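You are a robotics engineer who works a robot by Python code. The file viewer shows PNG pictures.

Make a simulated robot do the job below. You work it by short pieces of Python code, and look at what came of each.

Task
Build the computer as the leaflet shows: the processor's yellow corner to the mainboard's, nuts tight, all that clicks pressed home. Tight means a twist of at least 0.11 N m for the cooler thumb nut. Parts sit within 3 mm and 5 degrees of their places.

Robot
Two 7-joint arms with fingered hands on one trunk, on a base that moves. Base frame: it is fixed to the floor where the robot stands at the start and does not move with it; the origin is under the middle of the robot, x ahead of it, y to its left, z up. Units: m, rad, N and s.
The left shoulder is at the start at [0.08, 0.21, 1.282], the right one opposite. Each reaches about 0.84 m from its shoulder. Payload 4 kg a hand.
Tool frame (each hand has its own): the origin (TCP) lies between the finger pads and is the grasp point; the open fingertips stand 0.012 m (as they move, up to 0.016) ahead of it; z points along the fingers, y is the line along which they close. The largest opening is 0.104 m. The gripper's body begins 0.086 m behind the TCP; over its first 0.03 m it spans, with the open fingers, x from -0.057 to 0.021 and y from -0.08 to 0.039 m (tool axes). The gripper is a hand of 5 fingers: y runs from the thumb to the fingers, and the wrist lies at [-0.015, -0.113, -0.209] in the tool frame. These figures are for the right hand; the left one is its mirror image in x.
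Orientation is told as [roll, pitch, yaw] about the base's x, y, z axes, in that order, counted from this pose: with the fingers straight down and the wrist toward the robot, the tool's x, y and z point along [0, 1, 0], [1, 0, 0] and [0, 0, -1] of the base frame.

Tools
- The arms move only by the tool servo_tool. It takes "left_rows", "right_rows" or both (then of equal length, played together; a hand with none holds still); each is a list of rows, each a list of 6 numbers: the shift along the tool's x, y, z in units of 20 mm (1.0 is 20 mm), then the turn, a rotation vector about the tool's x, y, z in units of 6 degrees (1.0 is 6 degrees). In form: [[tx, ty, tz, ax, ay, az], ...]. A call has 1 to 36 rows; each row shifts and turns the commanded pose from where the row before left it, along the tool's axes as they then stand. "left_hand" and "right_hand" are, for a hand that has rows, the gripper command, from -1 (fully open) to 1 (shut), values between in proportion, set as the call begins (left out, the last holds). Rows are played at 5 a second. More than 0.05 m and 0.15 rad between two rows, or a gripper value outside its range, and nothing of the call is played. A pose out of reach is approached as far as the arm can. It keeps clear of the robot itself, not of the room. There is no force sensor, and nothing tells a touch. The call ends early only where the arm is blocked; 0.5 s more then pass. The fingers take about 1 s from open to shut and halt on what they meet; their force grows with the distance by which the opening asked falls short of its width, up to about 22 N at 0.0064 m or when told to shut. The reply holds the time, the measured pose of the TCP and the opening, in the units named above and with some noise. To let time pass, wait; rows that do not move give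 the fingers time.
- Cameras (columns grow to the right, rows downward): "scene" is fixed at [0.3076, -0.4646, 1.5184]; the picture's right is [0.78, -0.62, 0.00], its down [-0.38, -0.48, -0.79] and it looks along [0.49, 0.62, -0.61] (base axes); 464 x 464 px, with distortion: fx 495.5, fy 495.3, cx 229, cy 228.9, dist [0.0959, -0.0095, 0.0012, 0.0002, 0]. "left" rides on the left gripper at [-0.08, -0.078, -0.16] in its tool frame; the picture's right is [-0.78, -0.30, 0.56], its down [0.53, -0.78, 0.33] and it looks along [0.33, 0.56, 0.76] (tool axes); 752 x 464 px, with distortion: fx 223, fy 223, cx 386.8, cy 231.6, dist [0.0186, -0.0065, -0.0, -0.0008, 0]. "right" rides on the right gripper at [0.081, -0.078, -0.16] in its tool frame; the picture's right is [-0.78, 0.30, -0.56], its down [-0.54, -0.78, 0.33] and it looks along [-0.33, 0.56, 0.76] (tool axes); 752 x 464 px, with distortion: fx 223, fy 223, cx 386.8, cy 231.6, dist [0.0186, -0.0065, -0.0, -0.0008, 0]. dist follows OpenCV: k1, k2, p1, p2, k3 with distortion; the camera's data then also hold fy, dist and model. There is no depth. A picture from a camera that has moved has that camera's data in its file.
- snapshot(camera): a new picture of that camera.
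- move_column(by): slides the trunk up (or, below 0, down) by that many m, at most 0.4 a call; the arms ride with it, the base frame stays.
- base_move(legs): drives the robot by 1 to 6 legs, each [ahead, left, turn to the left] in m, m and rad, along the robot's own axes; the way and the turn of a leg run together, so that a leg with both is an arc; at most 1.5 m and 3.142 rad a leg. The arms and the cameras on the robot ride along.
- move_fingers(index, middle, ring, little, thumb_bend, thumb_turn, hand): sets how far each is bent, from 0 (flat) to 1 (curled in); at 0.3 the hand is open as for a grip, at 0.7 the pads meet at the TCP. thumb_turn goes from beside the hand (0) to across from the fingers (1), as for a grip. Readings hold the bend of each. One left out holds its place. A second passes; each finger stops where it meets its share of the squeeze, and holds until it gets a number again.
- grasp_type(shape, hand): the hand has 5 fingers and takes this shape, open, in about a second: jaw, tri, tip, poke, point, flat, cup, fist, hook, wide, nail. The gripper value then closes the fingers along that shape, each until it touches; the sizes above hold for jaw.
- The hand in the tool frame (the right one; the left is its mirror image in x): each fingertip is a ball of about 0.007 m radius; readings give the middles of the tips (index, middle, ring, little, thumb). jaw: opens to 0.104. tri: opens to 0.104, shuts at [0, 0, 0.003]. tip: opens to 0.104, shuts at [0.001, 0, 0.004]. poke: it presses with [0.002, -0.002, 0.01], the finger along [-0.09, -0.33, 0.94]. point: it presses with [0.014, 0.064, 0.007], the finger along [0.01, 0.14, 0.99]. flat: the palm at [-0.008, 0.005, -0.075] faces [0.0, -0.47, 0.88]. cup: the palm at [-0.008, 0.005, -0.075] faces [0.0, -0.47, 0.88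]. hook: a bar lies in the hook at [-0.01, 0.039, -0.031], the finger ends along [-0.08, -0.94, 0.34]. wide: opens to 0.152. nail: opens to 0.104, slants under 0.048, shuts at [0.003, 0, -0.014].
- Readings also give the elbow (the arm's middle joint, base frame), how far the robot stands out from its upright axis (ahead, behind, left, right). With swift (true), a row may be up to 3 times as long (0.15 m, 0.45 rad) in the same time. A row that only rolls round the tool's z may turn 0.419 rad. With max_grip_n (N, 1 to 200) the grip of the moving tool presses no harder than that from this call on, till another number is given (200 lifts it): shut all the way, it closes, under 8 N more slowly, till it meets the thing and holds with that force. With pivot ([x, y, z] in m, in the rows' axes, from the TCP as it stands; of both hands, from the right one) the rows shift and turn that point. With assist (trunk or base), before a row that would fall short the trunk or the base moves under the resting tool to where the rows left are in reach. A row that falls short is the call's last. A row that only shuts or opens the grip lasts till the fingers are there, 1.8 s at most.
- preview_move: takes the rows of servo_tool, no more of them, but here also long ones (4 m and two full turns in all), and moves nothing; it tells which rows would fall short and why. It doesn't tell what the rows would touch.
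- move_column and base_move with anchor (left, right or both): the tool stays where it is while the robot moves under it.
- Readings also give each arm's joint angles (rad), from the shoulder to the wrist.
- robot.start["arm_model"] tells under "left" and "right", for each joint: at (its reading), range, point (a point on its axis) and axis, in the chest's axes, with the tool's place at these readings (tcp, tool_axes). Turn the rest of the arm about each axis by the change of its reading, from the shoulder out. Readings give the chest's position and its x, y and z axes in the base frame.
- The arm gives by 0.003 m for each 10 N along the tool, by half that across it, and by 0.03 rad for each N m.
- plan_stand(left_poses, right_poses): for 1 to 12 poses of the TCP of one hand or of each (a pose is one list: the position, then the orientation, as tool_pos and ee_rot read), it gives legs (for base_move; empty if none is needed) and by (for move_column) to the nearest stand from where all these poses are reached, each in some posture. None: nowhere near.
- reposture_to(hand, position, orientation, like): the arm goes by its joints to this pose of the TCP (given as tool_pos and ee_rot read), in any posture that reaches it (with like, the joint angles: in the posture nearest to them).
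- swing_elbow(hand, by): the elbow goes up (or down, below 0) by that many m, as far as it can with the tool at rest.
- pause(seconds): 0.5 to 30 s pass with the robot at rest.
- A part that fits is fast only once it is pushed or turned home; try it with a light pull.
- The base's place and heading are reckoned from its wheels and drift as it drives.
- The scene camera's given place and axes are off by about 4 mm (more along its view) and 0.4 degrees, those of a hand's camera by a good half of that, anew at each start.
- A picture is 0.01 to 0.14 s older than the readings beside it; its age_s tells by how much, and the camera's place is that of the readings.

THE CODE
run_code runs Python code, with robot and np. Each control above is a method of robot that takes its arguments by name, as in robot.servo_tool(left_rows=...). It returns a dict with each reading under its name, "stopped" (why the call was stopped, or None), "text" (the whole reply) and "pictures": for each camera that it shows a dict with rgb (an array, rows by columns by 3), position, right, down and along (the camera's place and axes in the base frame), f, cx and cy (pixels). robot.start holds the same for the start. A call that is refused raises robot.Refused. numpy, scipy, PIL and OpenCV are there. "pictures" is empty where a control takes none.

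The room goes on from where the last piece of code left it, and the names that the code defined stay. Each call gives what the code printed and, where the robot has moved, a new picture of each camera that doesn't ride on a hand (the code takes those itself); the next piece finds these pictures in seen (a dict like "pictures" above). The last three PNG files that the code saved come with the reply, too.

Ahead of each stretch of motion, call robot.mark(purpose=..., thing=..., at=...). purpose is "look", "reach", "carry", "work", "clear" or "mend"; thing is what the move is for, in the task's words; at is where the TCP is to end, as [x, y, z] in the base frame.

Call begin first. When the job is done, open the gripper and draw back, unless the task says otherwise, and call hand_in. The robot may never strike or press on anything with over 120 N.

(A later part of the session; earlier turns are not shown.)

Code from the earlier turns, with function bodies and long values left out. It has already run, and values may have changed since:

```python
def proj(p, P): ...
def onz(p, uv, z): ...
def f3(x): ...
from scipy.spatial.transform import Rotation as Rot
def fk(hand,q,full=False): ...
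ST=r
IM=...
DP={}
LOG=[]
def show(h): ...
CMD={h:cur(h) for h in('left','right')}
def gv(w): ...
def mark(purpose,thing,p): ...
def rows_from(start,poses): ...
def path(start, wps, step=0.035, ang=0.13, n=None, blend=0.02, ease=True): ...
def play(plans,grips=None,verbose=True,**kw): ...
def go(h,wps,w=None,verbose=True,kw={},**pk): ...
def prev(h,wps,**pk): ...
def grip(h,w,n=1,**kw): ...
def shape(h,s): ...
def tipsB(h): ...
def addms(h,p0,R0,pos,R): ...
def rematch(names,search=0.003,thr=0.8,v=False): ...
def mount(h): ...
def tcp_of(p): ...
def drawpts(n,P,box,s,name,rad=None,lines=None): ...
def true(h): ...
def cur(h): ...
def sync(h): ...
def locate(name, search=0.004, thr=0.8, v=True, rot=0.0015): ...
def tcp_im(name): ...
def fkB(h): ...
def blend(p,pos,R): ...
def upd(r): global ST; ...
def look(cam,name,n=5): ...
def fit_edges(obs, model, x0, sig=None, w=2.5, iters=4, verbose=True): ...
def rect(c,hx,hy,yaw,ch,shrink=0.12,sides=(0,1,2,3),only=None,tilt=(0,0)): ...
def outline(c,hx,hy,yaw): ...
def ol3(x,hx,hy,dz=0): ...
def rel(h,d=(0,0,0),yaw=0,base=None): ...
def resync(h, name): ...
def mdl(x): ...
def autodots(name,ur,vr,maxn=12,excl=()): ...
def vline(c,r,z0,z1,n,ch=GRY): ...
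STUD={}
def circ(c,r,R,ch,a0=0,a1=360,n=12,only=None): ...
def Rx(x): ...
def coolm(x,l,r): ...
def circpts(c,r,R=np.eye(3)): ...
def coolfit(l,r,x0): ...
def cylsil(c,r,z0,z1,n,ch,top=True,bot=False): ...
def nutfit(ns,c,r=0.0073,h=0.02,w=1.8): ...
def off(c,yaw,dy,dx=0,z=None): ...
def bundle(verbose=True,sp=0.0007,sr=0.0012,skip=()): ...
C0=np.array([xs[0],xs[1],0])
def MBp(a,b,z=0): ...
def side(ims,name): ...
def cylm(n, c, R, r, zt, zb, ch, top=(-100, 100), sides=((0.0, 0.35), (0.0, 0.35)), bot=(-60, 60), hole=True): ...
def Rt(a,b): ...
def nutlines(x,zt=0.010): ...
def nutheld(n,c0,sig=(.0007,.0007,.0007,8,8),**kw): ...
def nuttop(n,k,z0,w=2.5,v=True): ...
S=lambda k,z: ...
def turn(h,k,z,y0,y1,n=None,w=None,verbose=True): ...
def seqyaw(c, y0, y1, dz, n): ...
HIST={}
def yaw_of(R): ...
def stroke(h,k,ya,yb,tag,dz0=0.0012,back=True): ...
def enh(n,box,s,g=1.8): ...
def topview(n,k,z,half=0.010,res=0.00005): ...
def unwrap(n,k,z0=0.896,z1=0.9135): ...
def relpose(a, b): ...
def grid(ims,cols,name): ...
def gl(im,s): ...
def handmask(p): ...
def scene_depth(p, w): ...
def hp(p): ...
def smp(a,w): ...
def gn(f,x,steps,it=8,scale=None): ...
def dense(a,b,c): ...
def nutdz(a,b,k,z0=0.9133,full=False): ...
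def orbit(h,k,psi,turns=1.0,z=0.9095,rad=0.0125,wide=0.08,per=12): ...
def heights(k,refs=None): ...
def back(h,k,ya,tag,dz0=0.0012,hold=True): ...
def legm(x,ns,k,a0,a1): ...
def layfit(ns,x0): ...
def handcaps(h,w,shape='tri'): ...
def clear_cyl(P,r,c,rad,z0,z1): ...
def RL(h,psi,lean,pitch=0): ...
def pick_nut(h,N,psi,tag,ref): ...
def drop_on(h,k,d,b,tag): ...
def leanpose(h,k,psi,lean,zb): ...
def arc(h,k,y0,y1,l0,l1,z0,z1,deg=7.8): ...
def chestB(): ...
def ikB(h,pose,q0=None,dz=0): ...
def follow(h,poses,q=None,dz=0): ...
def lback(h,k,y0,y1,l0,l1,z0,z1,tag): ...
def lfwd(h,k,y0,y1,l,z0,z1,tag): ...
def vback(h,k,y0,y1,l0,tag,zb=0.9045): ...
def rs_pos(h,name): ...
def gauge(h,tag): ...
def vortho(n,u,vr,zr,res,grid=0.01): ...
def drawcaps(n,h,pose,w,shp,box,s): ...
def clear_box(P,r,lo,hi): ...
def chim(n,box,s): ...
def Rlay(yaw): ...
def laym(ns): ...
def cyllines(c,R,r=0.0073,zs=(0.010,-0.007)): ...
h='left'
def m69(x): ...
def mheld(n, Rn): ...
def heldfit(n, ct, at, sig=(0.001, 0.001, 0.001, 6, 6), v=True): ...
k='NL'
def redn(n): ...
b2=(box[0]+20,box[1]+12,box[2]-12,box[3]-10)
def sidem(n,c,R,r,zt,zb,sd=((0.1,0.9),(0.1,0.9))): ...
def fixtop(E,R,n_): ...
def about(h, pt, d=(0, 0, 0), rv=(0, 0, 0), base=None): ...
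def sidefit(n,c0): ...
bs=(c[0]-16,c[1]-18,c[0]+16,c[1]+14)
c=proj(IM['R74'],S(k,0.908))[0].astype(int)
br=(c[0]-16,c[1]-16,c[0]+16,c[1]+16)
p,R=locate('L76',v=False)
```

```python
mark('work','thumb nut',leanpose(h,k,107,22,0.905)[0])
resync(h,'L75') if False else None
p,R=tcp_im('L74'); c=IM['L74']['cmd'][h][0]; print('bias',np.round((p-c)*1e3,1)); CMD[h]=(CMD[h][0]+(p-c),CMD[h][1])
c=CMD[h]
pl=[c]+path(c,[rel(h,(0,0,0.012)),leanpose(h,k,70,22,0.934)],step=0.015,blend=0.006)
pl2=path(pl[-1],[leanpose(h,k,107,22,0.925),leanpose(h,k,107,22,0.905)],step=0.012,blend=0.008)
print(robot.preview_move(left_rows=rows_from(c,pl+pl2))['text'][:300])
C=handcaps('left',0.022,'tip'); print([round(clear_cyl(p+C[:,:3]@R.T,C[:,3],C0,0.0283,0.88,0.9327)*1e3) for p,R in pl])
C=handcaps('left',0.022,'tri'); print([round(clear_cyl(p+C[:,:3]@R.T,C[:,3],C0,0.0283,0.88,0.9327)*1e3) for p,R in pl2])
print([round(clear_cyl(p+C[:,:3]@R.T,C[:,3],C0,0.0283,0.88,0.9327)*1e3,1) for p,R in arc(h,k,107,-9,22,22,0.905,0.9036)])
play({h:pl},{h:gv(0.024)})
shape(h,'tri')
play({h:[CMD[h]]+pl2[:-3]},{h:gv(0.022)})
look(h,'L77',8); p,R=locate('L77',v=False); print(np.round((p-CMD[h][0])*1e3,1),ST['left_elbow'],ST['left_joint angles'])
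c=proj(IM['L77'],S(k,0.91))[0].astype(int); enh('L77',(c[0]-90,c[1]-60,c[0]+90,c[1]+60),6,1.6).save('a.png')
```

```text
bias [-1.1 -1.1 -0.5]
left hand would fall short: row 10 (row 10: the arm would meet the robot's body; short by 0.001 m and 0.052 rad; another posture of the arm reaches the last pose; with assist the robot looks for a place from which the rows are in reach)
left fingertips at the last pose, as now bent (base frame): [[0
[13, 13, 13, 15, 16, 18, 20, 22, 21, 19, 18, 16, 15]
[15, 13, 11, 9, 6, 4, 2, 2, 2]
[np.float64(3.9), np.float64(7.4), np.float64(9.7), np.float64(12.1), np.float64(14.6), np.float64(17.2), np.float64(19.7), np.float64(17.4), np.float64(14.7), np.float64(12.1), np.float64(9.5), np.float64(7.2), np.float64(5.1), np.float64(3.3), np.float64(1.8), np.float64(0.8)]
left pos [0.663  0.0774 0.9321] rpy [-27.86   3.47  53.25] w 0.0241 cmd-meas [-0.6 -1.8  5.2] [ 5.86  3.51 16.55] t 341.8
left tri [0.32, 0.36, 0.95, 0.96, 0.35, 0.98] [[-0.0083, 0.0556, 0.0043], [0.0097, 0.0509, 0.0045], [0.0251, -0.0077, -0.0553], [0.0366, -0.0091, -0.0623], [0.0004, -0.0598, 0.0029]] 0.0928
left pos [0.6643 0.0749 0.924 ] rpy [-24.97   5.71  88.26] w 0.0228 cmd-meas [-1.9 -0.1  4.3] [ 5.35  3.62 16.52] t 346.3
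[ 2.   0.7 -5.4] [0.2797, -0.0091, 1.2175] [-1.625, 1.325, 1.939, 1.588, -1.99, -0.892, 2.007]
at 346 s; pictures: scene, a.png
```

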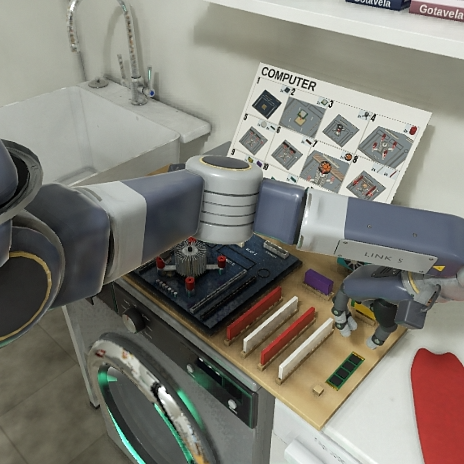

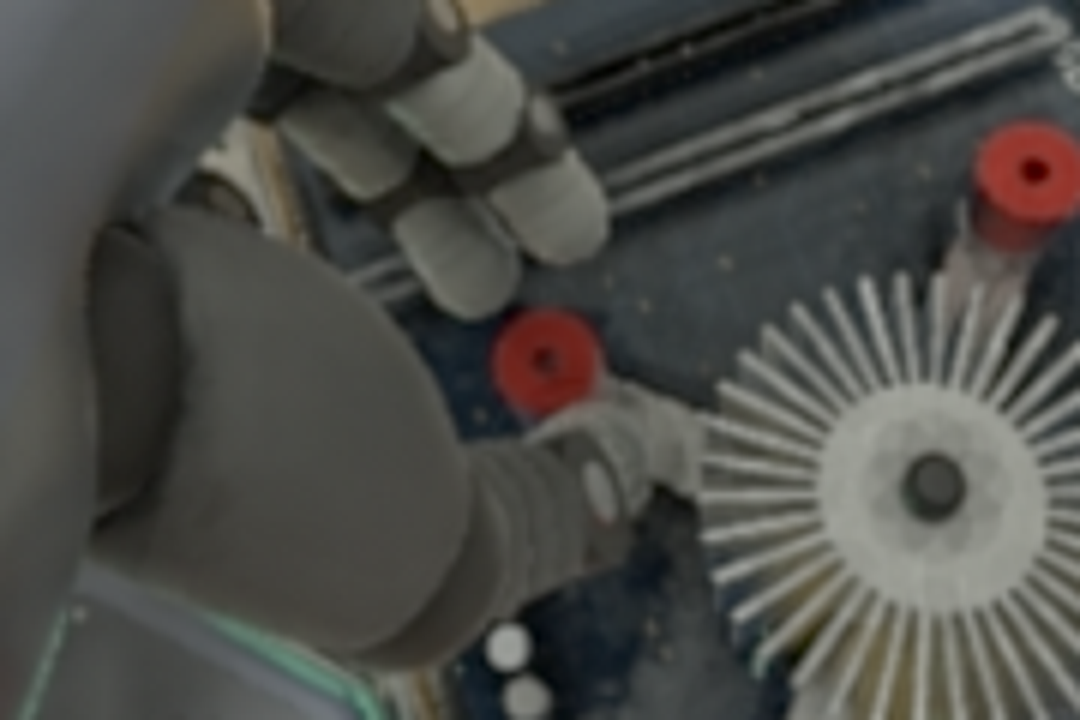

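```python
print(LOG[-2][:1500]); print('-----'); print(LOG[-1][:600])
import re
for i,t in enumerate(LOG):
    m=re.search(r'right[^\n]*joint angles[^\[]*(\[[^\]]*\])',t)
    if i>len(LOG)-42 and m: 
        e=re.search(r'right[^\n]*elbow[^\[]*(\[[^\]]*\])',t); print(i,m.group(1),e and e.group(1))
```

```text
t: 341.8
left_tool_pos: [0.6452, 0.1695, 0.9325]
left_ee_rot: [-0.487, 0.061, 1.069]
left_gripper_width: 0.0241
left_shape: tip
left_bend: [0.6, 0.93, 0.95, 0.96, 0.6, 1.0]
left_fingertips: [[-0.0004, 0.019, 0.0042], [0.0081, -0.0034, -0.0479], [0.0251, -0.0077, -0.0553], [0.0366, -0.0091, -0.0623], [0.0004, -0.0201, 0.0035]]
left_joint angles: [-1.611, 1.492, 2.199, 1.904, -1.077, -0.281, 0.55]
left_elbow: [0.2851, -0.0176, 1.2702]
left hand out of reach, approached as far as the arm can: row 10 (row 10: the arm would meet the robot's body; short by 0.001 m and 0.052 rad)
right_tool_pos: [0.7598, -0.1974, 0.9544]
right_ee_rot: [-0.003, -0.006, 1.678]
right_gripper_width: 0.0213
right_shape: tri
right_bend: [0.61, 0.62, 0.95, 0.96, 0.62, 1.0]
right_fingertips: [[0.009, 0.0178, 0.0045], [-0.0085, 0.0177, 0.0041], [-0.0255, -0.0063, -0.0559], [-0.0356, -0.0096, -0.0626], [-0.0006, -0.0191, 0.0026]]
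right_joint angles: [-0.033, 1.246, 1.489, 1.049, -0.867, -2.012, -2.489]
right_elbow: [0.6087, -0.064, 1.1866]
left joints allow a turn about the tool's z of: [0.175, 0.0]
trunk travel left (down, up): [-0.657, 0.183]
robot x, y, heading: [0.2242, 0.0626, 0.137]
stands out: [0.559, 0.27, 0.276, 0.507]
chest position: [0.2248, 0.0621, 1.2821]
chest axes: [[0.9905, 0.1374, -0.0023], [-0.1374, 0.9905, 0.0012], [0.0025, -0.0008, 1.0]]
-----
t: 346.3
left_tool_pos: [0.6466, 0.1666, 0.924]
left_ee_rot: [-0.435, 0.1, 1.681]
left_gripper_width: 0.0228
left_shape: tri
left_bend: [0.62, 0.62, 0.95, 0.96, 0.61, 1.0]
left_fingertips: [[-0.008, 0.0177, 0.004], [0.0092, 0.0187, 0.004], [0.0251, -0.0077, -0.0553], [0.0361, -0.0078, -0.0612], [-0.0001, -0.0194, 0.0034]]
left_joint angles: [-1.625, 1.325, 1.939, 1.588, -1.99, -0.892, 2.007]
left_elbow: [0.2797, -0.0091, 1.2175]
right_tool_pos: [0.7586, -0.1966, 0.9535]
right_ee_rot: [-0.003, -0.006, 1.678]
right_gripper_width: 0.0213
right_shape: tri
right_bend: [0.61, 0.62, 0.95, 0.96, 0.62,
92 [-1.33, 0.705, 0.918, 1.223, -1.274, -1.876, 2.342] [0.3357, 0.0511, 1.0452]
93 [-1.318, 0.01, 1.072, 1.892, 0.241, -1.204, 0.234] [0.3118, -0.1434, 0.9818]
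94 [-1.335, 0.695, 0.906, 1.229, -1.267, -1.874, 2.346] [0.3334, 0.0498, 1.0434]
95 [-1.398, 0.005, 1.15, 1.892, 0.248, -1.197, 0.23] [0.3112, -0.1398, 0.9843]
96 [-1.342, 0.709, 0.937, 1.225, -1.286, -1.868, 2.342] [0.3346, 0.0537, 1.0457]
97 [-1.353, 0.002, 1.101, 1.892, 0.246, -1.196, 0.237] [0.3121, -0.1408, 0.9813]
98 [-1.34, 0.709, 0.93, 1.225, -1.286, -1.869, 2.339] [0.3309, 0.0533, 1.0464]
99 [-1.351, 0.003, 1.098, 1.895, 0.244, -1.201, 0.236] [0.312, -0.1425, 0.9853]
100 [-1.339, 0.703, 0.927, 1.227, -1.279, -1.871, 2.34] [0.3347, 0.0532, 1.0451]
101 [-1.353, -0.005, 1.094, 1.899, 0.243, -1.196, 0.248] [0.3114, -0.1437, 0.9792]
102 [-1.337, 0.7, 0.922, 1.225, -1.271, -1.876, 2.342] [0.3336, 0.0515, 1.0467]
103 [-1.379, 0.23, 0.808, 1.801, -0.614, -1.463, 0.698] [0.3215, -0.078, 0.9875]
104 [-1.246, 0.819, 1.021, 1.201, -1.309, -1.866, 1.803] [0.3539, 0.0782, 1.0756]
105 [-1.499, 0.262, 0.965, 1.805, -0.639, -1.433, 0.661] [0.3064, -0.0689, 0.9878]
106 [-1.253, 0.82, 1.035, 1.197, -1.318, -1.864, 1.801] [0.3509, 0.0761, 1.07]
107 [-1.51, 0.4, 0.995, 1.698, -0.876, -1.499, 0.888] [0.306, -0.0306, 1.0042]
108 [-1.51, 0.398, 0.997, 1.698, -0.871, -1.501, 0.887] [0.306, -0.0306, 1.0042]
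109 [-1.487, 0.464, 0.99, 1.632, -0.979, -1.555, 1.037] [0.3073, -0.0095, 1.0094]
110 [-1.45, 0.539, 0.983, 1.552, -1.077, -1.614, 1.18] [0.3136, 0.0114, 1.0196]
111 [-1.405, 0.609, 0.981, 1.471, -1.152, -1.676, 1.314] [0.3171, 0.0288, 1.0297]
112 [-1.368, 0.688, 1.005, 1.384, -1.23, -1.726, 1.459] [0.3271, 0.0485, 1.0437]
113 [-1.361, 0.689, 1.004, 1.379, -1.236, -1.726, 1.461] [0.3256, 0.0493, 1.0442]
114 [-0.272, 1.028, 0.817, 0.752, -0.201, -1.14, -0.869] [0.5553, -0.0202, 1.115]
115 [-0.213, 1.014, 0.859, 0.576, -0.173, -0.998, -0.974] [0.5588, -0.0327, 1.1147]
116 [-0.213, 1.014, 0.859, 0.574, -0.175, -0.997, -0.972] [0.5579, -0.036, 1.112]
117 [-0.503, 1.059, 0.637, 0.597, 0.044, -1.859, -1.997] [0.5266, 0.0238, 1.12]
118 [-0.504, 1.049, 0.632, 0.586, 0.042, -1.833, -2.0] [0.5282, 0.0244, 1.1185]
119 [-0.497, 1.052, 0.63, 0.572, 0.04, -1.827, -2.002] [0.5236, 0.0263, 1.1198]
120 [-0.492, 1.045, 0.63, 0.559, 0.044, -1.808, -2.011] [0.5282, 0.0234, 1.1193]
121 [-0.656, 0.846, 0.773, 0.997, 0.098, -1.693, -1.585] [0.4739, 0.0277, 1.074]
122 [-0.496, 0.867, 1.038, 1.445, -0.384, -1.34, -0.604] [0.5002, 0.0087, 1.0808]
123 [-0.492, 0.869, 1.037, 1.44, -0.384, -1.337, -0.606] [0.4993, 0.0125, 1.0829]
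124 [-0.492, 0.869, 1.037, 1.44, -0.384, -1.339, -0.606] [0.5009, 0.0112, 1.0808]
125 [-0.492, 0.869, 1.037, 1.44, -0.384, -1.339, -0.606] [0.5009, 0.0112, 1.0808]
126 [-0.492, 0.869, 1.037, 1.44, -0.384, -1.339, -0.606] [0.5009, 0.0112, 1.0808]
127 [-0.031, 1.248, 1.489, 1.051, -0.869, -2.014, -2.491] [0.6078, -0.0699, 1.187]
128 [-0.031, 1.248, 1.489, 1.051, -0.869, -2.016, -2.491] [0.6087, -0.064, 1.1866]
129 [-0.031, 1.248, 1.489, 1.051, -0.869, -2.016, -2.489] [0.6087, -0.064, 1.1866]
130 [-0.031, 1.248, 1.489, 1.051, -0.869, -2.016, -2.491] [0.6087, -0.064, 1.1866]
131 [-0.033, 1.246, 1.489, 1.049, -0.867, -2.012, -2.489] [0.6087, -0.064, 1.1866]
132 [-0.033, 1.246, 1.491, 1.049, -0.867, -2.012, -2.489] [0.6087, -0.064, 1.1866]
at 346 s; pictures: none, as the robot has not moved
```

```python
def play(plans,grips=None,verbose=True,check=True,**kw):
    args=dict(kw); n=max(len(v) for v in plans.values())
    for h,poses in plans.items():
        rows=rows_from(CMD[h],poses); rows+=[[0.]*6]*(n-len(rows)); args[h+'_rows']=rows
        if grips and grips.get(h) is not None: args[h+'_hand']=grips[h]
    if check and n>1 and 'assist' not in kw:
        t=robot.preview_move(**{a:v for a,v in args.items() if a.endswith('_rows')})['text']
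        if 'fall short' in t: raise RuntimeError(t[:700])
    r=upd(robot.servo_tool(**args)); short='out of reach' in r['text']
    for h,poses in plans.items():
        CMD[h]=poses[-1] if not (r.get('stopped') or short) else cur(h)
        if verbose: show(h)
    LOG.append(r['text'])
    if r.get('stopped') or short: raise RuntimeError([l for l in r['text'].split('\n') if 'reach' in l or 'stop' in l or 'block' in l],r.get('stopped'))
    return r
mark('mend','thumb nut',cur(h)[0])
r=upd(robot.swing_elbow(hand='left',by=-0.18)); print(ST['left_elbow'],ST['left_joint angles'],ST['t'])
look(h,'L78',8); p,R=locate('L78',v=False); CMD[h]=(p,R); IM['L78']['cmd']=dict(CMD); show(h)
pl=path(CMD[h],[leanpose(h,k,104,22,0.917),leanpose(h,k,104,22,0.905)],step=0.008,blend=0.006)
print(robot.preview_move(left_rows=rows_from(CMD[h],pl+arc(h,k,104,-6,22,22,0.905,0.9036)))['text'][:400])
C=handcaps('left',0.022,'tri'); print([round(clear_cyl(p+C[:,:3]@R.T,C[:,3],C0,0.0283,0.88,0.9327)*1e3,1) for p,R in pl])
```

```text
[0.2636, 0.1091, 1.0398] [-1.634, 0.639, 1.223, 1.59, -1.26, -1.58, 1.965] 348.0
left pos [0.6641 0.0749 0.9236] rpy [-24.92   5.67  88.18] w 0.0228 cmd-meas [ 0.1  0.5 -1. ] [-0.01 -0.06 -0.09] t 348.0
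every row is in reach
left fingertips at the last pose, as now bent (base frame): [[0.665, 0.16, 0.908], [0.664, 0.176, 0.901], [0.638, 0.212, 0.95], [0.636, 0.224, 0.951], [0.627, 0.166, 0.906]]
[np.float64(7.5), np.float64(6.6), np.float64(4.8), np.float64(3.7), np.float64(3.4), np.float64(3.4)]
at 348 s; pictures: scene
```

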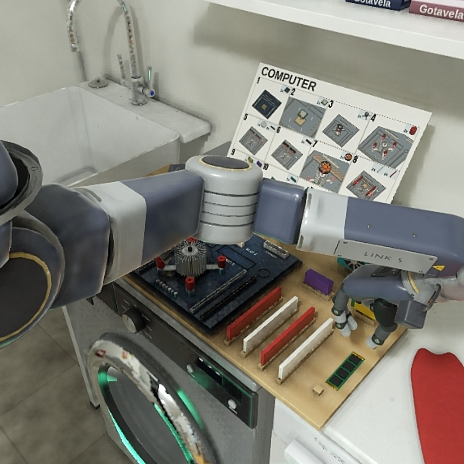

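```python
A,Bb=106,-8
mark('work','thumb nut',leanpose(h,k,A,22,0.905)[0])
go(h,[leanpose(h,k,A,22,0.917),leanpose(h,k,A,22,0.905)],step=0.008,blend=0.006,verbose=False)
look(h,'NL1a',8); p,R=locate('NL1a',v=False); HIST['NL']=['NL1a']; print(np.round((p-CMD[h][0])*1e3,1),nuttop('NL1a',k,0.9135,v=False))
if np.linalg.norm(p-CMD[h][0])>0.0008: rs_pos(h,'NL1a')
lfwd(h,k,A,Bb,22,0.905,0.9036,'NL1'); lback(h,k,Bb,A,22,22,0.9036,0.905,'NL2')
lfwd(h,k,A,Bb,22,0.905,0.9036,'NL2'); lback(h,k,Bb,A,22,22,0.9036,0.905,'NL3')
heights(k)
def nimg(n,k,s=6,hw=45): 
    c=proj(IM[n],S(k,0.91))[0].astype(int); return enh(n,(c[0]-hw,c[1]-hw,c[0]+hw,c[1]+hw),s,1.6)
side([nimg(n,k) for n in('NL1a','NL2b','NL3a')],'a.png')
```

```text
[ 0.2 -0.4  1.1] 0.9134839680814815
resync [ 0.2 -0.4  1.1]
NL1 shut pos [-0.6  0.3  0.1] yaw err -0.18 [[-7.2, 8.8, 3.5], [9.1, 8.3, 3.6], [-1.5, -11.3, 2.3]] 0.0058 elbow [0.2547, 0.2842, 0.9837] 353.9
NL2 open top 0.9133 pos [-0.1 -0.2  0.2] elbow [0.3259, 0.1147, 1.0386]
NL2 shut pos [-0.7  0.7 -0.6] yaw err -0.13 [[-9.1, 7.6, 4.0], [9.0, 9.7, 2.6], [-0.4, -11.3, 3.5]] 0.0052 elbow [0.2531, 0.2849, 0.9818] 362.8
NL3 open top 0.9132 pos [-0.2  0.6 -0.4] elbow [0.3213, 0.115, 1.0415]
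NL heights [ 0.   -0.13 -0.32] abs [0.9135 0.9132 0.9133]
at 367 s; pictures: scene, a.png
```

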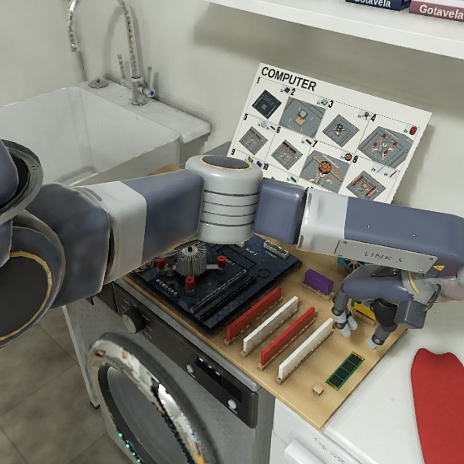

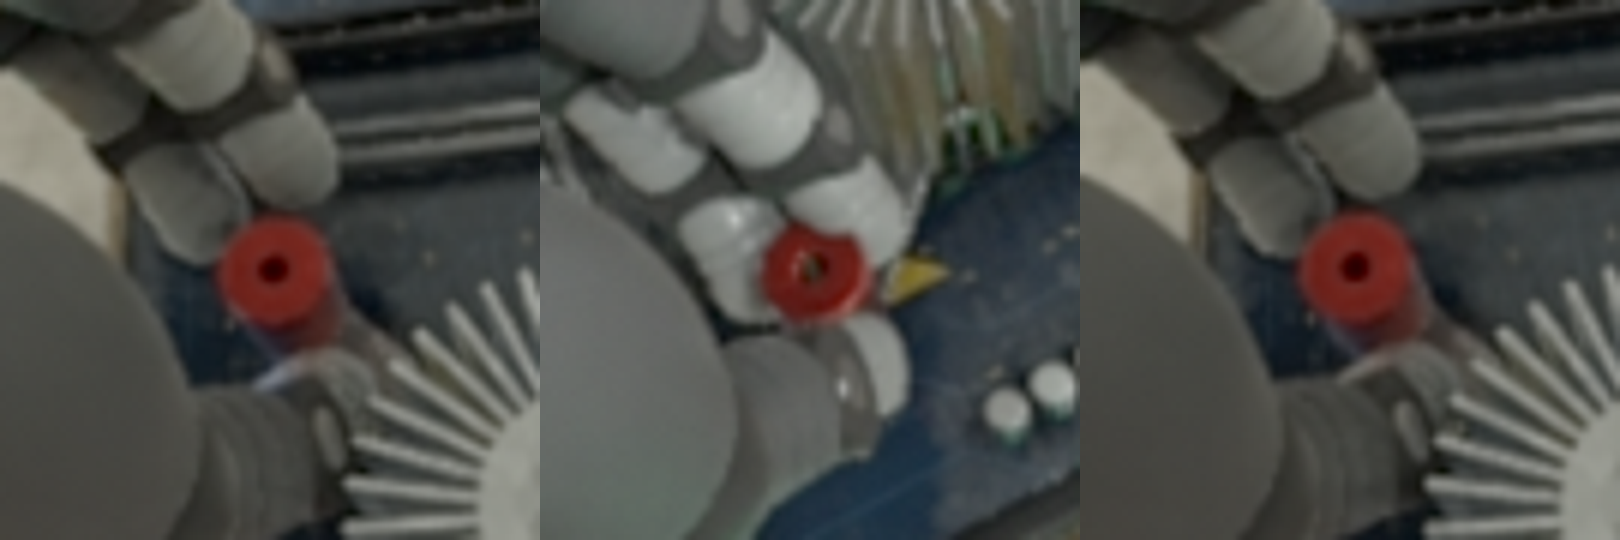

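```python
def run(h,k,A,Bb,i0,i1):
    for i in range(i0,i1):
        z=0.905-0.0001*(i-1)
        lfwd(h,k,A,Bb,22,z,z-0.0014,'%s%d'%(k,i)); n='%s%d'%(k,i+1); lback(h,k,Bb,A,22,22,z-0.0014,z-0.0001,n)
        if np.linalg.norm(tcp_im(n+'a')[0]-CMD[h][0])>0.001: rs_pos(h,n+'a')
run(h,k,A,Bb,3,9); heights(k)
```

```text
NL3 shut pos [-0.3  4.3 -2. ] yaw err -0.07 [[-8.9, 11.4, 5.4], [8.1, 4.7, 2.2], [-0.2, -9.9, 1.2]] 0.0047 elbow [0.2499, 0.2832, 0.9832] 371.7
NL4 open top 0.9130 pos [-1.   1.  -0.6] elbow [0.322, 0.1195, 1.0353]
resync [-1.   1.  -0.6]
NL4 shut pos [0.6 0.3 0.4] yaw err -0.14 [[-8.9, 7.6, 4.7], [9.9, 7.0, 3.1], [-0.3, -13.3, 1.4]] 0.0047 elbow [0.2556, 0.2831, 0.9822] 380.7
NL5 open top 0.9129 pos [-0.4  0.4  0.8] elbow [0.321, 0.1108, 1.0367]
NL5 shut pos [-0.7  1.   1.2] yaw err 0.18 [[-8.8, 10.8, 4.8], [8.7, 10.4, 2.6], [1.0, -11.0, 3.1]] 0.0072 elbow [0.2541, 0.2833, 0.983] 389.7
NL6 open top 0.9119 pos [-0.3  0.6  0.2] elbow [0.3223, 0.1126, 1.0387]
NL6 shut pos [-1.   1.4  0.4] yaw err 0.20 [[-7.1, 9.8, 3.8], [7.7, 8.8, 4.1], [-0.5, -11.4, 2.8]] 0.0041 elbow [0.2544, 0.2869, 0.9821] 399.4
NL7 open top 0.9125 pos [-0.7  0.5 -0.3] elbow [0.3204, 0.1109, 1.0376]
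NL7 shut pos [-2.3  1.7 -1.2] yaw err -0.38 [[-11.4, 9.1, 4.0], [11.0, 4.8, 1.4], [1.9, -9.5, 0.8]] 0.0045 elbow [0.252, 0.2885, 0.9837] 409.4
NL8 open top 0.9120 pos [-1.1  0.4 -0.1] elbow [0.3201, 0.1136, 1.0365]
resync [-1.1  0.4 -0.1]
NL8 shut pos [-0.6  0.2  0.6] yaw err -0.08 [[-8.8, 9.2, 3.6], [9.0, 9.6, 2.4], [-0.2, -10.6, 2.6]] 0.0057 elbow [0.2534, 0.2811, 0.9853] 418.2
NL9 open top 0.9120 pos [0.4 0.4 1. ] elbow [0.3237, 0.1102, 1.0408]
resync [0.4 0.4 1. ]
NL heights [ 0.   -0.21 -0.34 -0.66 -0.83 -0.93 -1.24 -1.53 -1.82] abs [0.9135 0.9132 0.9133 0.913  0.9128 0.9119 0.9125 0.9121 0.9118]
at 423 s; pictures: scene
```

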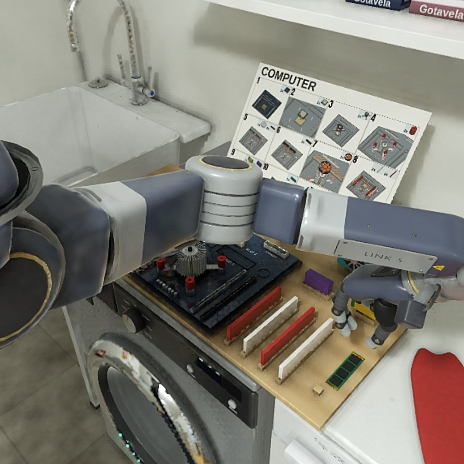

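```python
lfwd(h,k,A,Bb,22,0.9042,0.9028,'NL9')
vback(h,k,Bb,92,22,'NL10')
if np.linalg.norm(tcp_im('NL10a')[0]-CMD[h][0])>0.0006: rs_pos(h,'NL10a'); go(h,[leanpose(h,k,92,0,0.9045)],n=1,verbose=False)
stroke(h,k,92,14,'NL10',back=False)
stroke(h,k,92,14,'NL11')
side([nimg(n,k) for n in('NL10b','NL11a','NL11b')],'a.png')
```

```text
NL9 shut pos [-0.2  2.  -1.2] yaw err -0.01 [[-12.6, 7.4, 3.6], [8.1, 8.7, 3.3], [0.0, -10.4, 1.8]] 0.0064 elbow [0.2524, 0.2904, 0.9826] 427.3
NL10 open top 0.9112 pos [-0.5  0.6 -1.1]
resync [-0.5  0.6 -1.1]
NL10 shut  pos [-2.4  0.5  0.6] yaw err -0.43 [[-9.2, 8.9, 4.3], [10.0, 7.9, 2.6], [-4.4, -10.6, 2.4]] 0.006 434.8
NL11 open  top 0.91123 pos [0.1 0.4 0.3] yaw err 0.20
NL11 shut  pos [-1.7  0.4  0.8] yaw err -0.11 [[-9.7, 8.9, 3.2], [10.7, 5.3, 1.8], [-6.1, -9.2, 2.4]] 0.0058 440.0
at 440 s; pictures: scene, a.png
```

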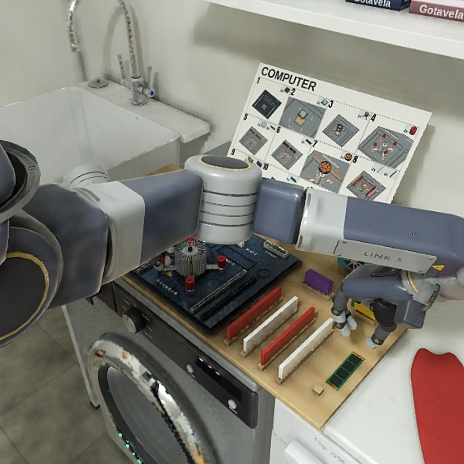

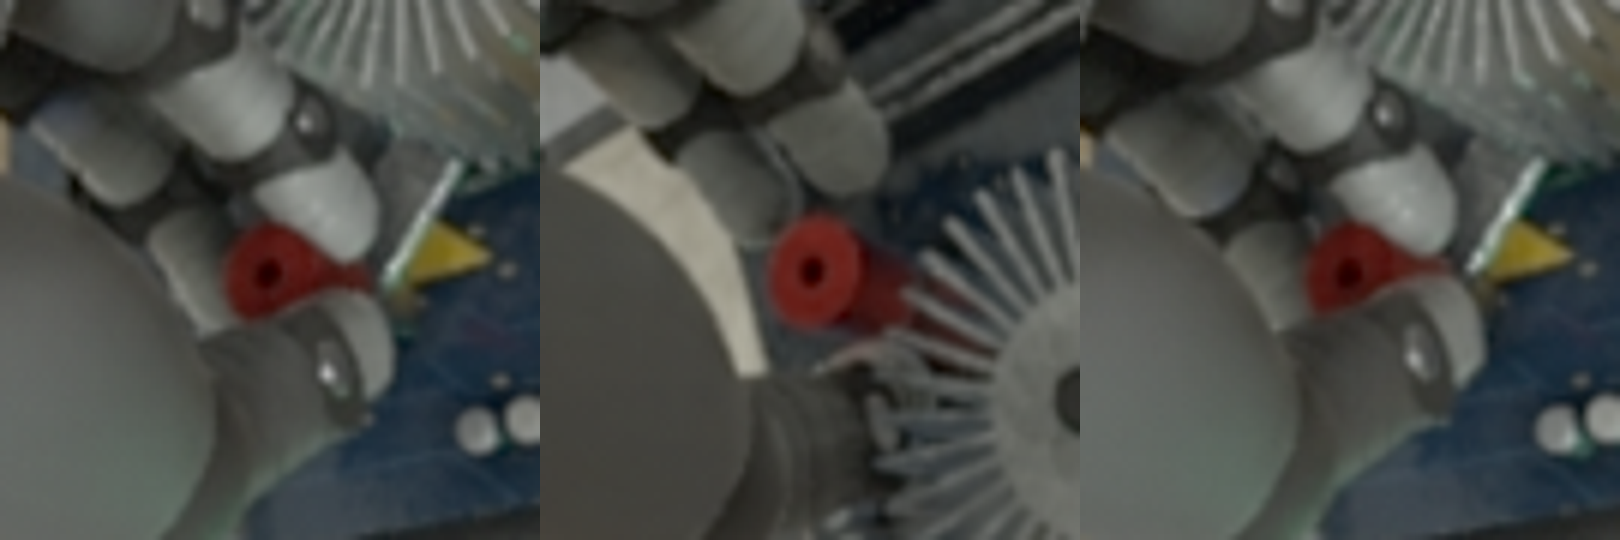

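```python
look(h,'NLs',15); locate('NLs',v=False); qs=np.array(ST[h+'_joint angles'])
grip(h,0.022,verbose=False)
look(h,'NLo',15); locate('NLo',v=False)
print(relpose('NLs','NLo')); 
for n in('NLs','NLo'):
    p,R=tcp_im(n); print(n,np.round((p-CMD[h][0])*1e3,2),np.round(np.degrees(Rot.from_matrix(R@CMD[h][1].T).as_rotvec()),2))
for n in ['g0','g1','g2','g3','g4','g5','g6','NR12b','NR13b']:
    p,R=tcp_im(n); c=IM[n]['cmd']['right']; print(n,round(yaw_of(c[1])),np.round((p-c[0])*1e3,2),np.round(np.degrees(Rot.from_matrix(R@c[1].T).as_rotvec()),2),np.round(IM[n]['tips']['right'][[0,1,4]]*1e3,1).tolist())
```

```text
(array([1.83, 0.21, 0.29]), array([-0.248, -0.052,  0.287]), 0.07)
NLs [-1.72  0.36  0.78] [ 0.2   0.11 -0.11]
NLo [0.16 0.62 0.82] [-0.06  0.02  0.18]
g0 -30 [0.95 0.25 0.67] [-0.25 -0.19 -0.28] [[8.1, 18.2, 4.4], [-7.0, 17.6, 3.2], [-0.1, -19.3, 3.0]]
g1 -30 [ 0.5  -0.37 -0.04] [-0.19 -0.02 -0.2 ] [[8.6, 9.2, 3.5], [-9.0, 8.8, 2.9], [-0.4, -14.3, 2.8]]
g2 -40 [ 0.43 -0.55 -0.36] [-0.02 -0.3  -0.09] [[10.2, 8.6, 3.2], [-10.2, 7.1, 3.2], [-1.0, -12.9, 1.8]]
g3 -50 [-0.89 -0.15 -0.44] [-0.15  0.    0.13] [[11.2, 7.1, 3.4], [-11.2, 2.1, 1.1], [-1.6, -10.7, 1.6]]
g4 -60 [-0.23  0.36 -0.57] [0.08 0.23 0.4 ] [[10.3, 6.0, 3.3], [-11.2, 2.1, 1.1], [-4.5, -11.1, 1.7]]
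g5 -70 [-0.26  1.3  -0.88] [0.02 0.15 0.31] [[10.3, 6.0, 3.3], [-11.0, 3.0, 0.6], [-6.4, -9.3, 1.0]]
g6 -70 [ 0.87 -1.33 -0.26] [-0.16  0.17 -0.02] [[8.9, 18.2, 4.5], [-9.1, 17.1, 4.2], [0.1, -19.0, 3.0]]
NR12b -92 [-0.56  0.09  0.09] [-0.06 -0.19 -0.4 ] [[8.6, 7.9, 4.4], [-10.5, 5.4, 2.1], [-8.7, -6.0, 0.4]]
NR13b -92 [-3.77  0.28 -0.85] [-0.3   0.1  -0.39] [[7.0, 11.0, 3.5], [-9.8, 1.3, 0.4], [-5.6, -5.3, 1.0]]
at 442 s; pictures: scene
```

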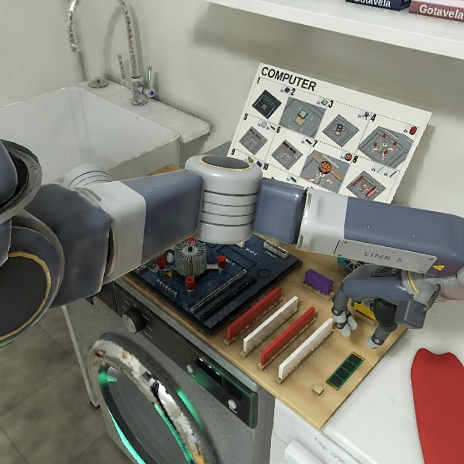

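```python
qo=np.array(ST[h+'_joint angles']); print(qs,qo,np.round(qo-qs,3))
c_,Rc_=chestB()
a=fk(h,qs); b_=fk(h,qo); print(np.round(Rc_@(b_[0]-a[0])*1e3,2),np.round(np.degrees(Rc_@Rot.from_matrix(b_[1]@a[1].T).as_rotvec()),2))
for n in [m for m in IM if m.startswith('NL') and m[-1] in 'abso' and m in DP]:
    p,R=tcp_im(n); c=IM[n]['cmd']['left']; print(n,round(yaw_of(c[1])),'tool',np.round(R.T@(p-c[0])*1e3,1),'rot tool',np.round(np.degrees(R.T@Rot.from_matrix(R@c[1].T).as_rotvec()),2))
for n in ['g0','g1','g2','g3','g4','g5','g6']:
    p,R=tcp_im(n); c=IM[n]['cmd']['right']; print(n,round(yaw_of(c[1])),'tool',np.round(R.T@(p-c[0])*1e3,1),'rot tool',np.round(np.degrees(R.T@Rot.from_matrix(R@c[1].T).as_rotvec()),2))
```

```text
[-1.496  0.262  0.99   1.81  -0.63  -1.428  0.63 ] [-1.492  0.264  0.991  1.81  -0.628 -1.426  0.634] [0.004 0.002 0.001 0.    0.002 0.002 0.004]
[1.09 0.24 0.42] [-0.38 -0.09  0.38]
NL1a 106 tool [ 0.  0. -0.] rot tool [ 0.13  0.1  -0.11]
NL1b -8 tool [ 0.2 -0.6 -0.2] rot tool [ 0.14 -0.09  0.14]
NL2a 106 tool [ 0.1 -0.1 -0.2] rot tool [ 0.05  0.14 -0.39]
NL2b -8 tool [ 0.8 -0.7  0.3] rot tool [ 0.08 -0.43  0.1 ]
NL3a 106 tool [0.2 0.7 0.3] rot tool [ 0.05  0.23 -0.23]
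NL3b -8 tool [ 4.7 -0.9  0.3] rot tool [ 0.21  0.11 -0.01]
NL4a 106 tool [ 0.  0. -0.] rot tool [0.19 0.02 0.12]
NL4b -8 tool [ 0.2  0.6 -0.5] rot tool [-0.02 -0.14  0.16]
NL5a 106 tool [-0.   0.5 -0.9] rot tool [0.06 0.05 0.13]
NL5b -8 tool [ 0.4 -0.8 -1.4] rot tool [ 0.01 -0.06 -0.2 ]
NL6a 106 tool [ 0.   0.7 -0.2] rot tool [-0.06 -0.03  0.11]
NL6b -8 tool [ 1.  -1.1 -0.8] rot tool [ 0.08  0.   -0.25]
NL7a 106 tool [0.6 0.7 0. ] rot tool [ 0.38  0.15 -0.23]
NL7b -8 tool [ 1.7 -2.5  0.6] rot tool [0.09 0.03 0.37]
NL8a 106 tool [ 0.  0. -0.] rot tool [ 0.17  0.2  -0.08]
NL8b -8 tool [-0.1 -0.6 -0.5] rot tool [ 0.27 -0.26 -0.02]
NL9a 106 tool [ 0.  0. -0.] rot tool [ 0.13  0.36 -0.32]
NL9b -8 tool [ 2.3 -0.5  0.3] rot tool [-0.02  0.05  0.02]
NL10a 92 tool [ 0.  0. -0.] rot tool [ 0.37  0.11 -0.12]
NL10b 14 tool [ 1.  -2.2 -0.6] rot tool [-0.01  0.11  0.43]
NL11a 92 tool [-0.2  0.4 -0.3] rot tool [ 0.09  0.1  -0.2 ]
NL11b 14 tool [ 0.8 -1.6 -0.8] rot tool [0.06 0.22 0.11]
NLs 14 tool [ 0.8 -1.6 -0.8] rot tool [0.06 0.22 0.11]
NLo 14 tool [ 0.6  0.3 -0.8] rot tool [ 0.03 -0.05 -0.18]
g0 -30 tool [ 0.7  0.7 -0.7] rot tool [-0.29 -0.13  0.28]
g1 -30 tool [-0.1  0.6  0. ] rot tool [-0.11 -0.15  0.2 ]
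g2 -40 tool [-0.1  0.7  0.4] rot tool [-0.25  0.18  0.09]
g3 -50 tool [-0.8 -0.5  0.4] rot tool [-0.12 -0.1  -0.13]
g4 -60 tool [-0.  -0.4  0.6] rot tool [ 0.18 -0.16 -0.4 ]
g5 -70 tool [ 0.2 -1.3  0.9] rot tool [ 0.07 -0.14 -0.31]
g6 -70 tool [0.4 1.5 0.3] rot tool [-0.09 -0.22  0.02]
at 442 s; pictures: none, as the robot has not moved
```

```python
def spring(h,tag):
    look(h,tag+'s',15); locate(tag+'s',v=False); tp=np.round(np.array(ST[h+'_fingertips'])[[0,1,4]]*1e3,1).tolist(); q0=np.array(ST[h+'_joint angles']); bd=ST[h+'_bend']
    grip(h,0.022,verbose=False)
    look(h,tag+'o',15); locate(tag+'o',v=False); d,rv,e=relpose(tag+'s',tag+'o'); R=CMD[h][1]
    print(tag,'shut-open: tool shift',np.round(-R.T@d,2),'rot(B)',-rv,'rot(tool)',np.round(-R.T@rv,2),e,tp,'dq',np.round(q0-np.array(ST[h+'_joint angles']),3),bd)
def twist(h,ya,yb,dz=-0.0005):
    c=CMD[h]; y0=yaw_of(c[1]); play({h:seqyaw(c,y0,ya,-dz,int(abs(ya-y0)/19)+2)},verbose=False)
    c=CMD[h]; play({h:[c]+seqyaw(c,ya,yb,dz,int(abs(ya-yb)/10)+1)},{h:1.0},verbose=False,max_grip_n=200)
rs_pos(h,'NLo'); CMD[h]=(CMD[h][0],CMD[h][1])
c=CMD[h]; tgt=leanpose(h,k,14,0,0.9035)[0]; print(np.round((tgt-c[0])*1e3,1))
pl=seqyaw(c,14,42,0,3); pl=[(tgt+[0,0,0.0005],R) for p,R in pl]; play({h:pl},verbose=False)
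c=CMD[h]; play({h:[c]+seqyaw(c,42,14,-0.0005,3)},{h:1.0},verbose=False,max_grip_n=200)
spring(h,'NLt')
side([nimg(n,k) for n in('NLts','NLto')],'a.png')
```

```text
resync [0.2 0.6 0.8]
[-0.2 -0.6 -0.6]
NLt shut-open: tool shift [1.89 0.02 0.94] rot(B) [ 0.195  0.01  -0.138] rot(tool) [-0.04  0.19  0.14] 0.052 [[-8.9, 8.9, 4.4], [11.1, 7.5, 2.4], [-6.5, -9.9, 1.5]] dq [ 0.002  0.     0.002 -0.002  0.     0.    -0.005] [0.67, 0.7, 1.0, 1.0, 0.67, 0.99]
at 446 s; pictures: scene, a.png
```

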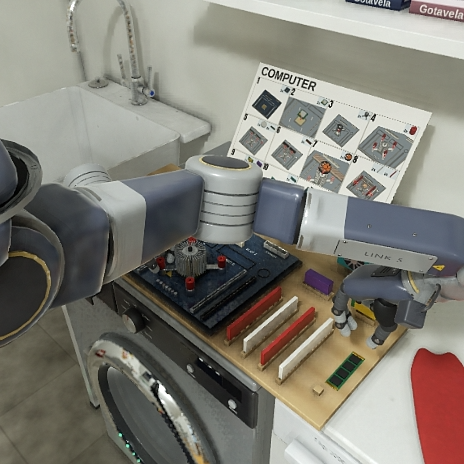

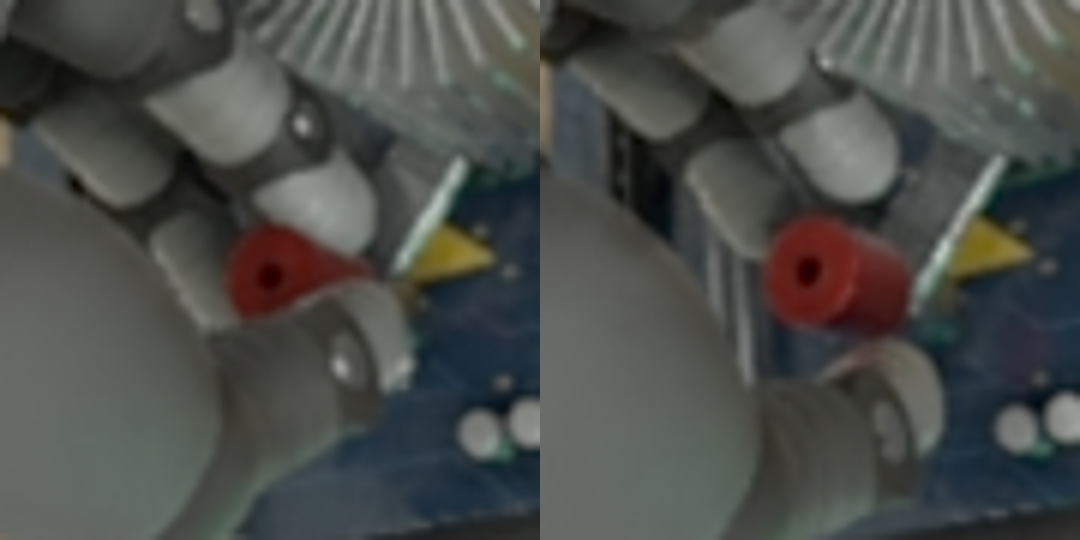

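```python
k='FL'; A,Bb=16,-98
mark('reach','thumb nut',leanpose(h,k,A,22,0.905)[0])
c=CMD[h]
pl=path(c,[rel(h,(-0.001,0.001,0.028)),(np.array([0.70,0.10,0.945]),RL(h,15,14)),leanpose(h,k,A,22,0.94),leanpose(h,k,A,22,0.922)],step=0.02,blend=0.01)
C=handcaps('left',0.022,'tri')
def clr(pl,C): return [int(round(min([clear_cyl(p+C[:,:3]@R.T,C[:,3],C0,0.0283,0.88,0.9327),clear_cyl(p+C[:,:3]@R.T,C[:,3],C0,0.004,0.88,0.9405)]+[clear_cyl(p+C[:,:3]@R.T,C[:,3],STUD[q],0.0074,0.88,0.9136) for q in STUD])*1e3)) for p,R in pl]
print(clr(pl,C)); print(clr(arc(h,k,A,Bb,22,22,0.905,0.9036),C))
print(robot.preview_move(left_rows=rows_from(c,pl+[leanpose(h,k,A,22,0.905)]+arc(h,k,A,Bb,22,22,0.905,0.9036)))['text'][:300])
play({h:pl})
look(h,'FL2p',8); p,R=locate('FL2p',v=False); rs_pos(h,'FL2p'); print(nuttop('FL2p',k,0.9135,v=False),ST['left_elbow'])
nimg('FL2p',k,7,70).save('a.png')
```

```text
[3, 4, 8, 15, 24, 19, 10, 6, 4, 3]
[4, 4, 4, 4, 4, 4, 4, 4, 4, 4, 4, 4, 4, 3, 2, 1]
every row is in reach
left fingertips at the last pose, as now bent (base frame): [[0.717, 0.159, 0.906], [0.734, 0.159, 0.901], [0.771, 0.184, 0.951], [0.784, 0.185, 0.952], [0.726, 0.196, 0.905]]
left pos [0.7438 0.0755 0.9255] rpy [-22.08   0.34  16.06] w 0.0216 cmd-meas [-0.5  0.1 -0.3] [ 0.17 -0.3  -0.06] t 449.0
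resync [-0.1  0.1  0. ]
0.9141426340234187 [0.3048, 0.1852, 1.0023]
at 449 s; pictures: scene, a.png
```

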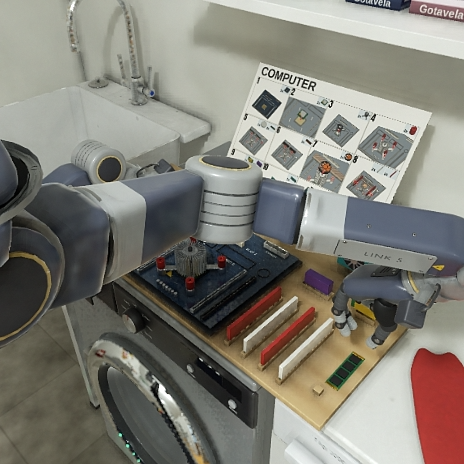

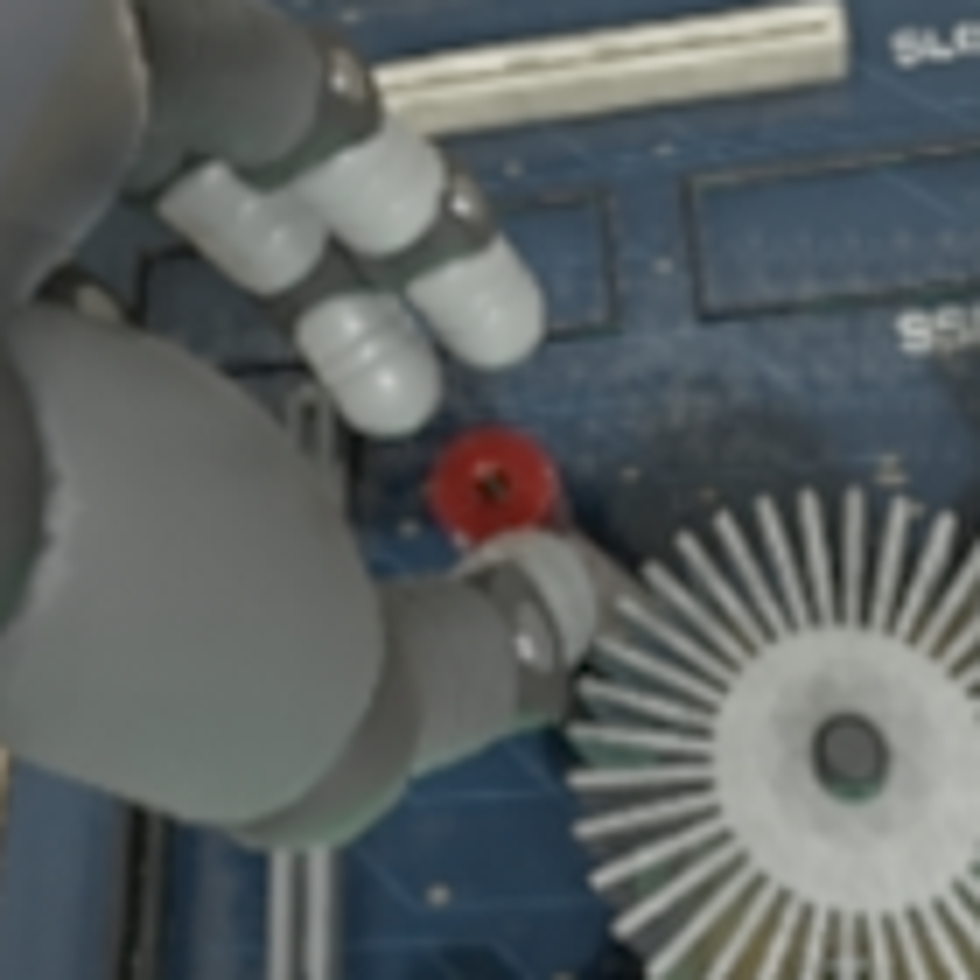

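```python
mark('work','thumb nut',leanpose(h,k,A,22,0.905)[0])
go(h,[leanpose(h,k,A,22,0.905)],step=0.007,verbose=False)
look(h,'FL2a',8); p,R=locate('FL2a',v=False); HIST['FL']=['FL2a']; print(np.round((p-CMD[h][0])*1e3,1),nuttop('FL2a',k,0.9135,v=False))
if np.linalg.norm(p-CMD[h][0])>0.0008: rs_pos(h,'FL2a')
run(h,k,A,Bb,2,6); heights(k)
side([nimg(n,k) for n in('FL2a','FL5b','FL6a')],'a.png')
```

```text
[ 0.5 -0.4  0.4] 0.9139361513861549
FL2 shut pos [0.3 0.6 0.5] yaw err -0.04 [[-9.2, 8.8, 4.1], [8.2, 9.5, 3.7], [-0.3, -11.0, 3.3]] 0.0059 elbow [0.5211, 0.2464, 1.1128] 454.7
FL3 open top 0.9138 pos [ 0.  -0.5  0.2] elbow [0.2973, 0.1892, 0.9972]
FL3 shut pos [-1.7  1.5  0.3] yaw err -0.24 [[-9.8, 7.0, 2.7], [8.4, 11.1, 3.3], [-0.4, -11.2, 2.0]] 0.0068 elbow [0.5211, 0.2508, 1.1136] 463.4
FL4 open top 0.9133 pos [-0.3  0.4 -0.2] elbow [0.2989, 0.1953, 1.0006]
FL4 shut pos [0.8 1.2 0.5] yaw err -0.14 [[-7.4, 10.1, 2.2], [10.5, 8.5, 3.3], [-0.9, -10.8, 3.4]] 0.0066 elbow [0.5206, 0.2461, 1.1128] 472.8
FL5 open top 0.9133 pos [0.2 0.8 0.4] elbow [0.299, 0.1968, 0.9963]
FL5 shut pos [1.5 0.7 0.2] yaw err -0.21 [[-7.6, 10.1, 4.4], [8.8, 8.2, 3.3], [-0.9, -10.9, 3.4]] 0.0052 elbow [0.5177, 0.2502, 1.1127] 481.6
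FL6 open top 0.9131 pos [1.1 0.7 0.7] elbow [0.3023, 0.1965, 0.9962]
resync [1.1 0.7 0.7]
FL heights [ 0.   -0.11 -0.3  -0.68 -0.66] abs [0.914  0.9138 0.9133 0.9132 0.9132]
at 486 s; pictures: scene, a.png
```

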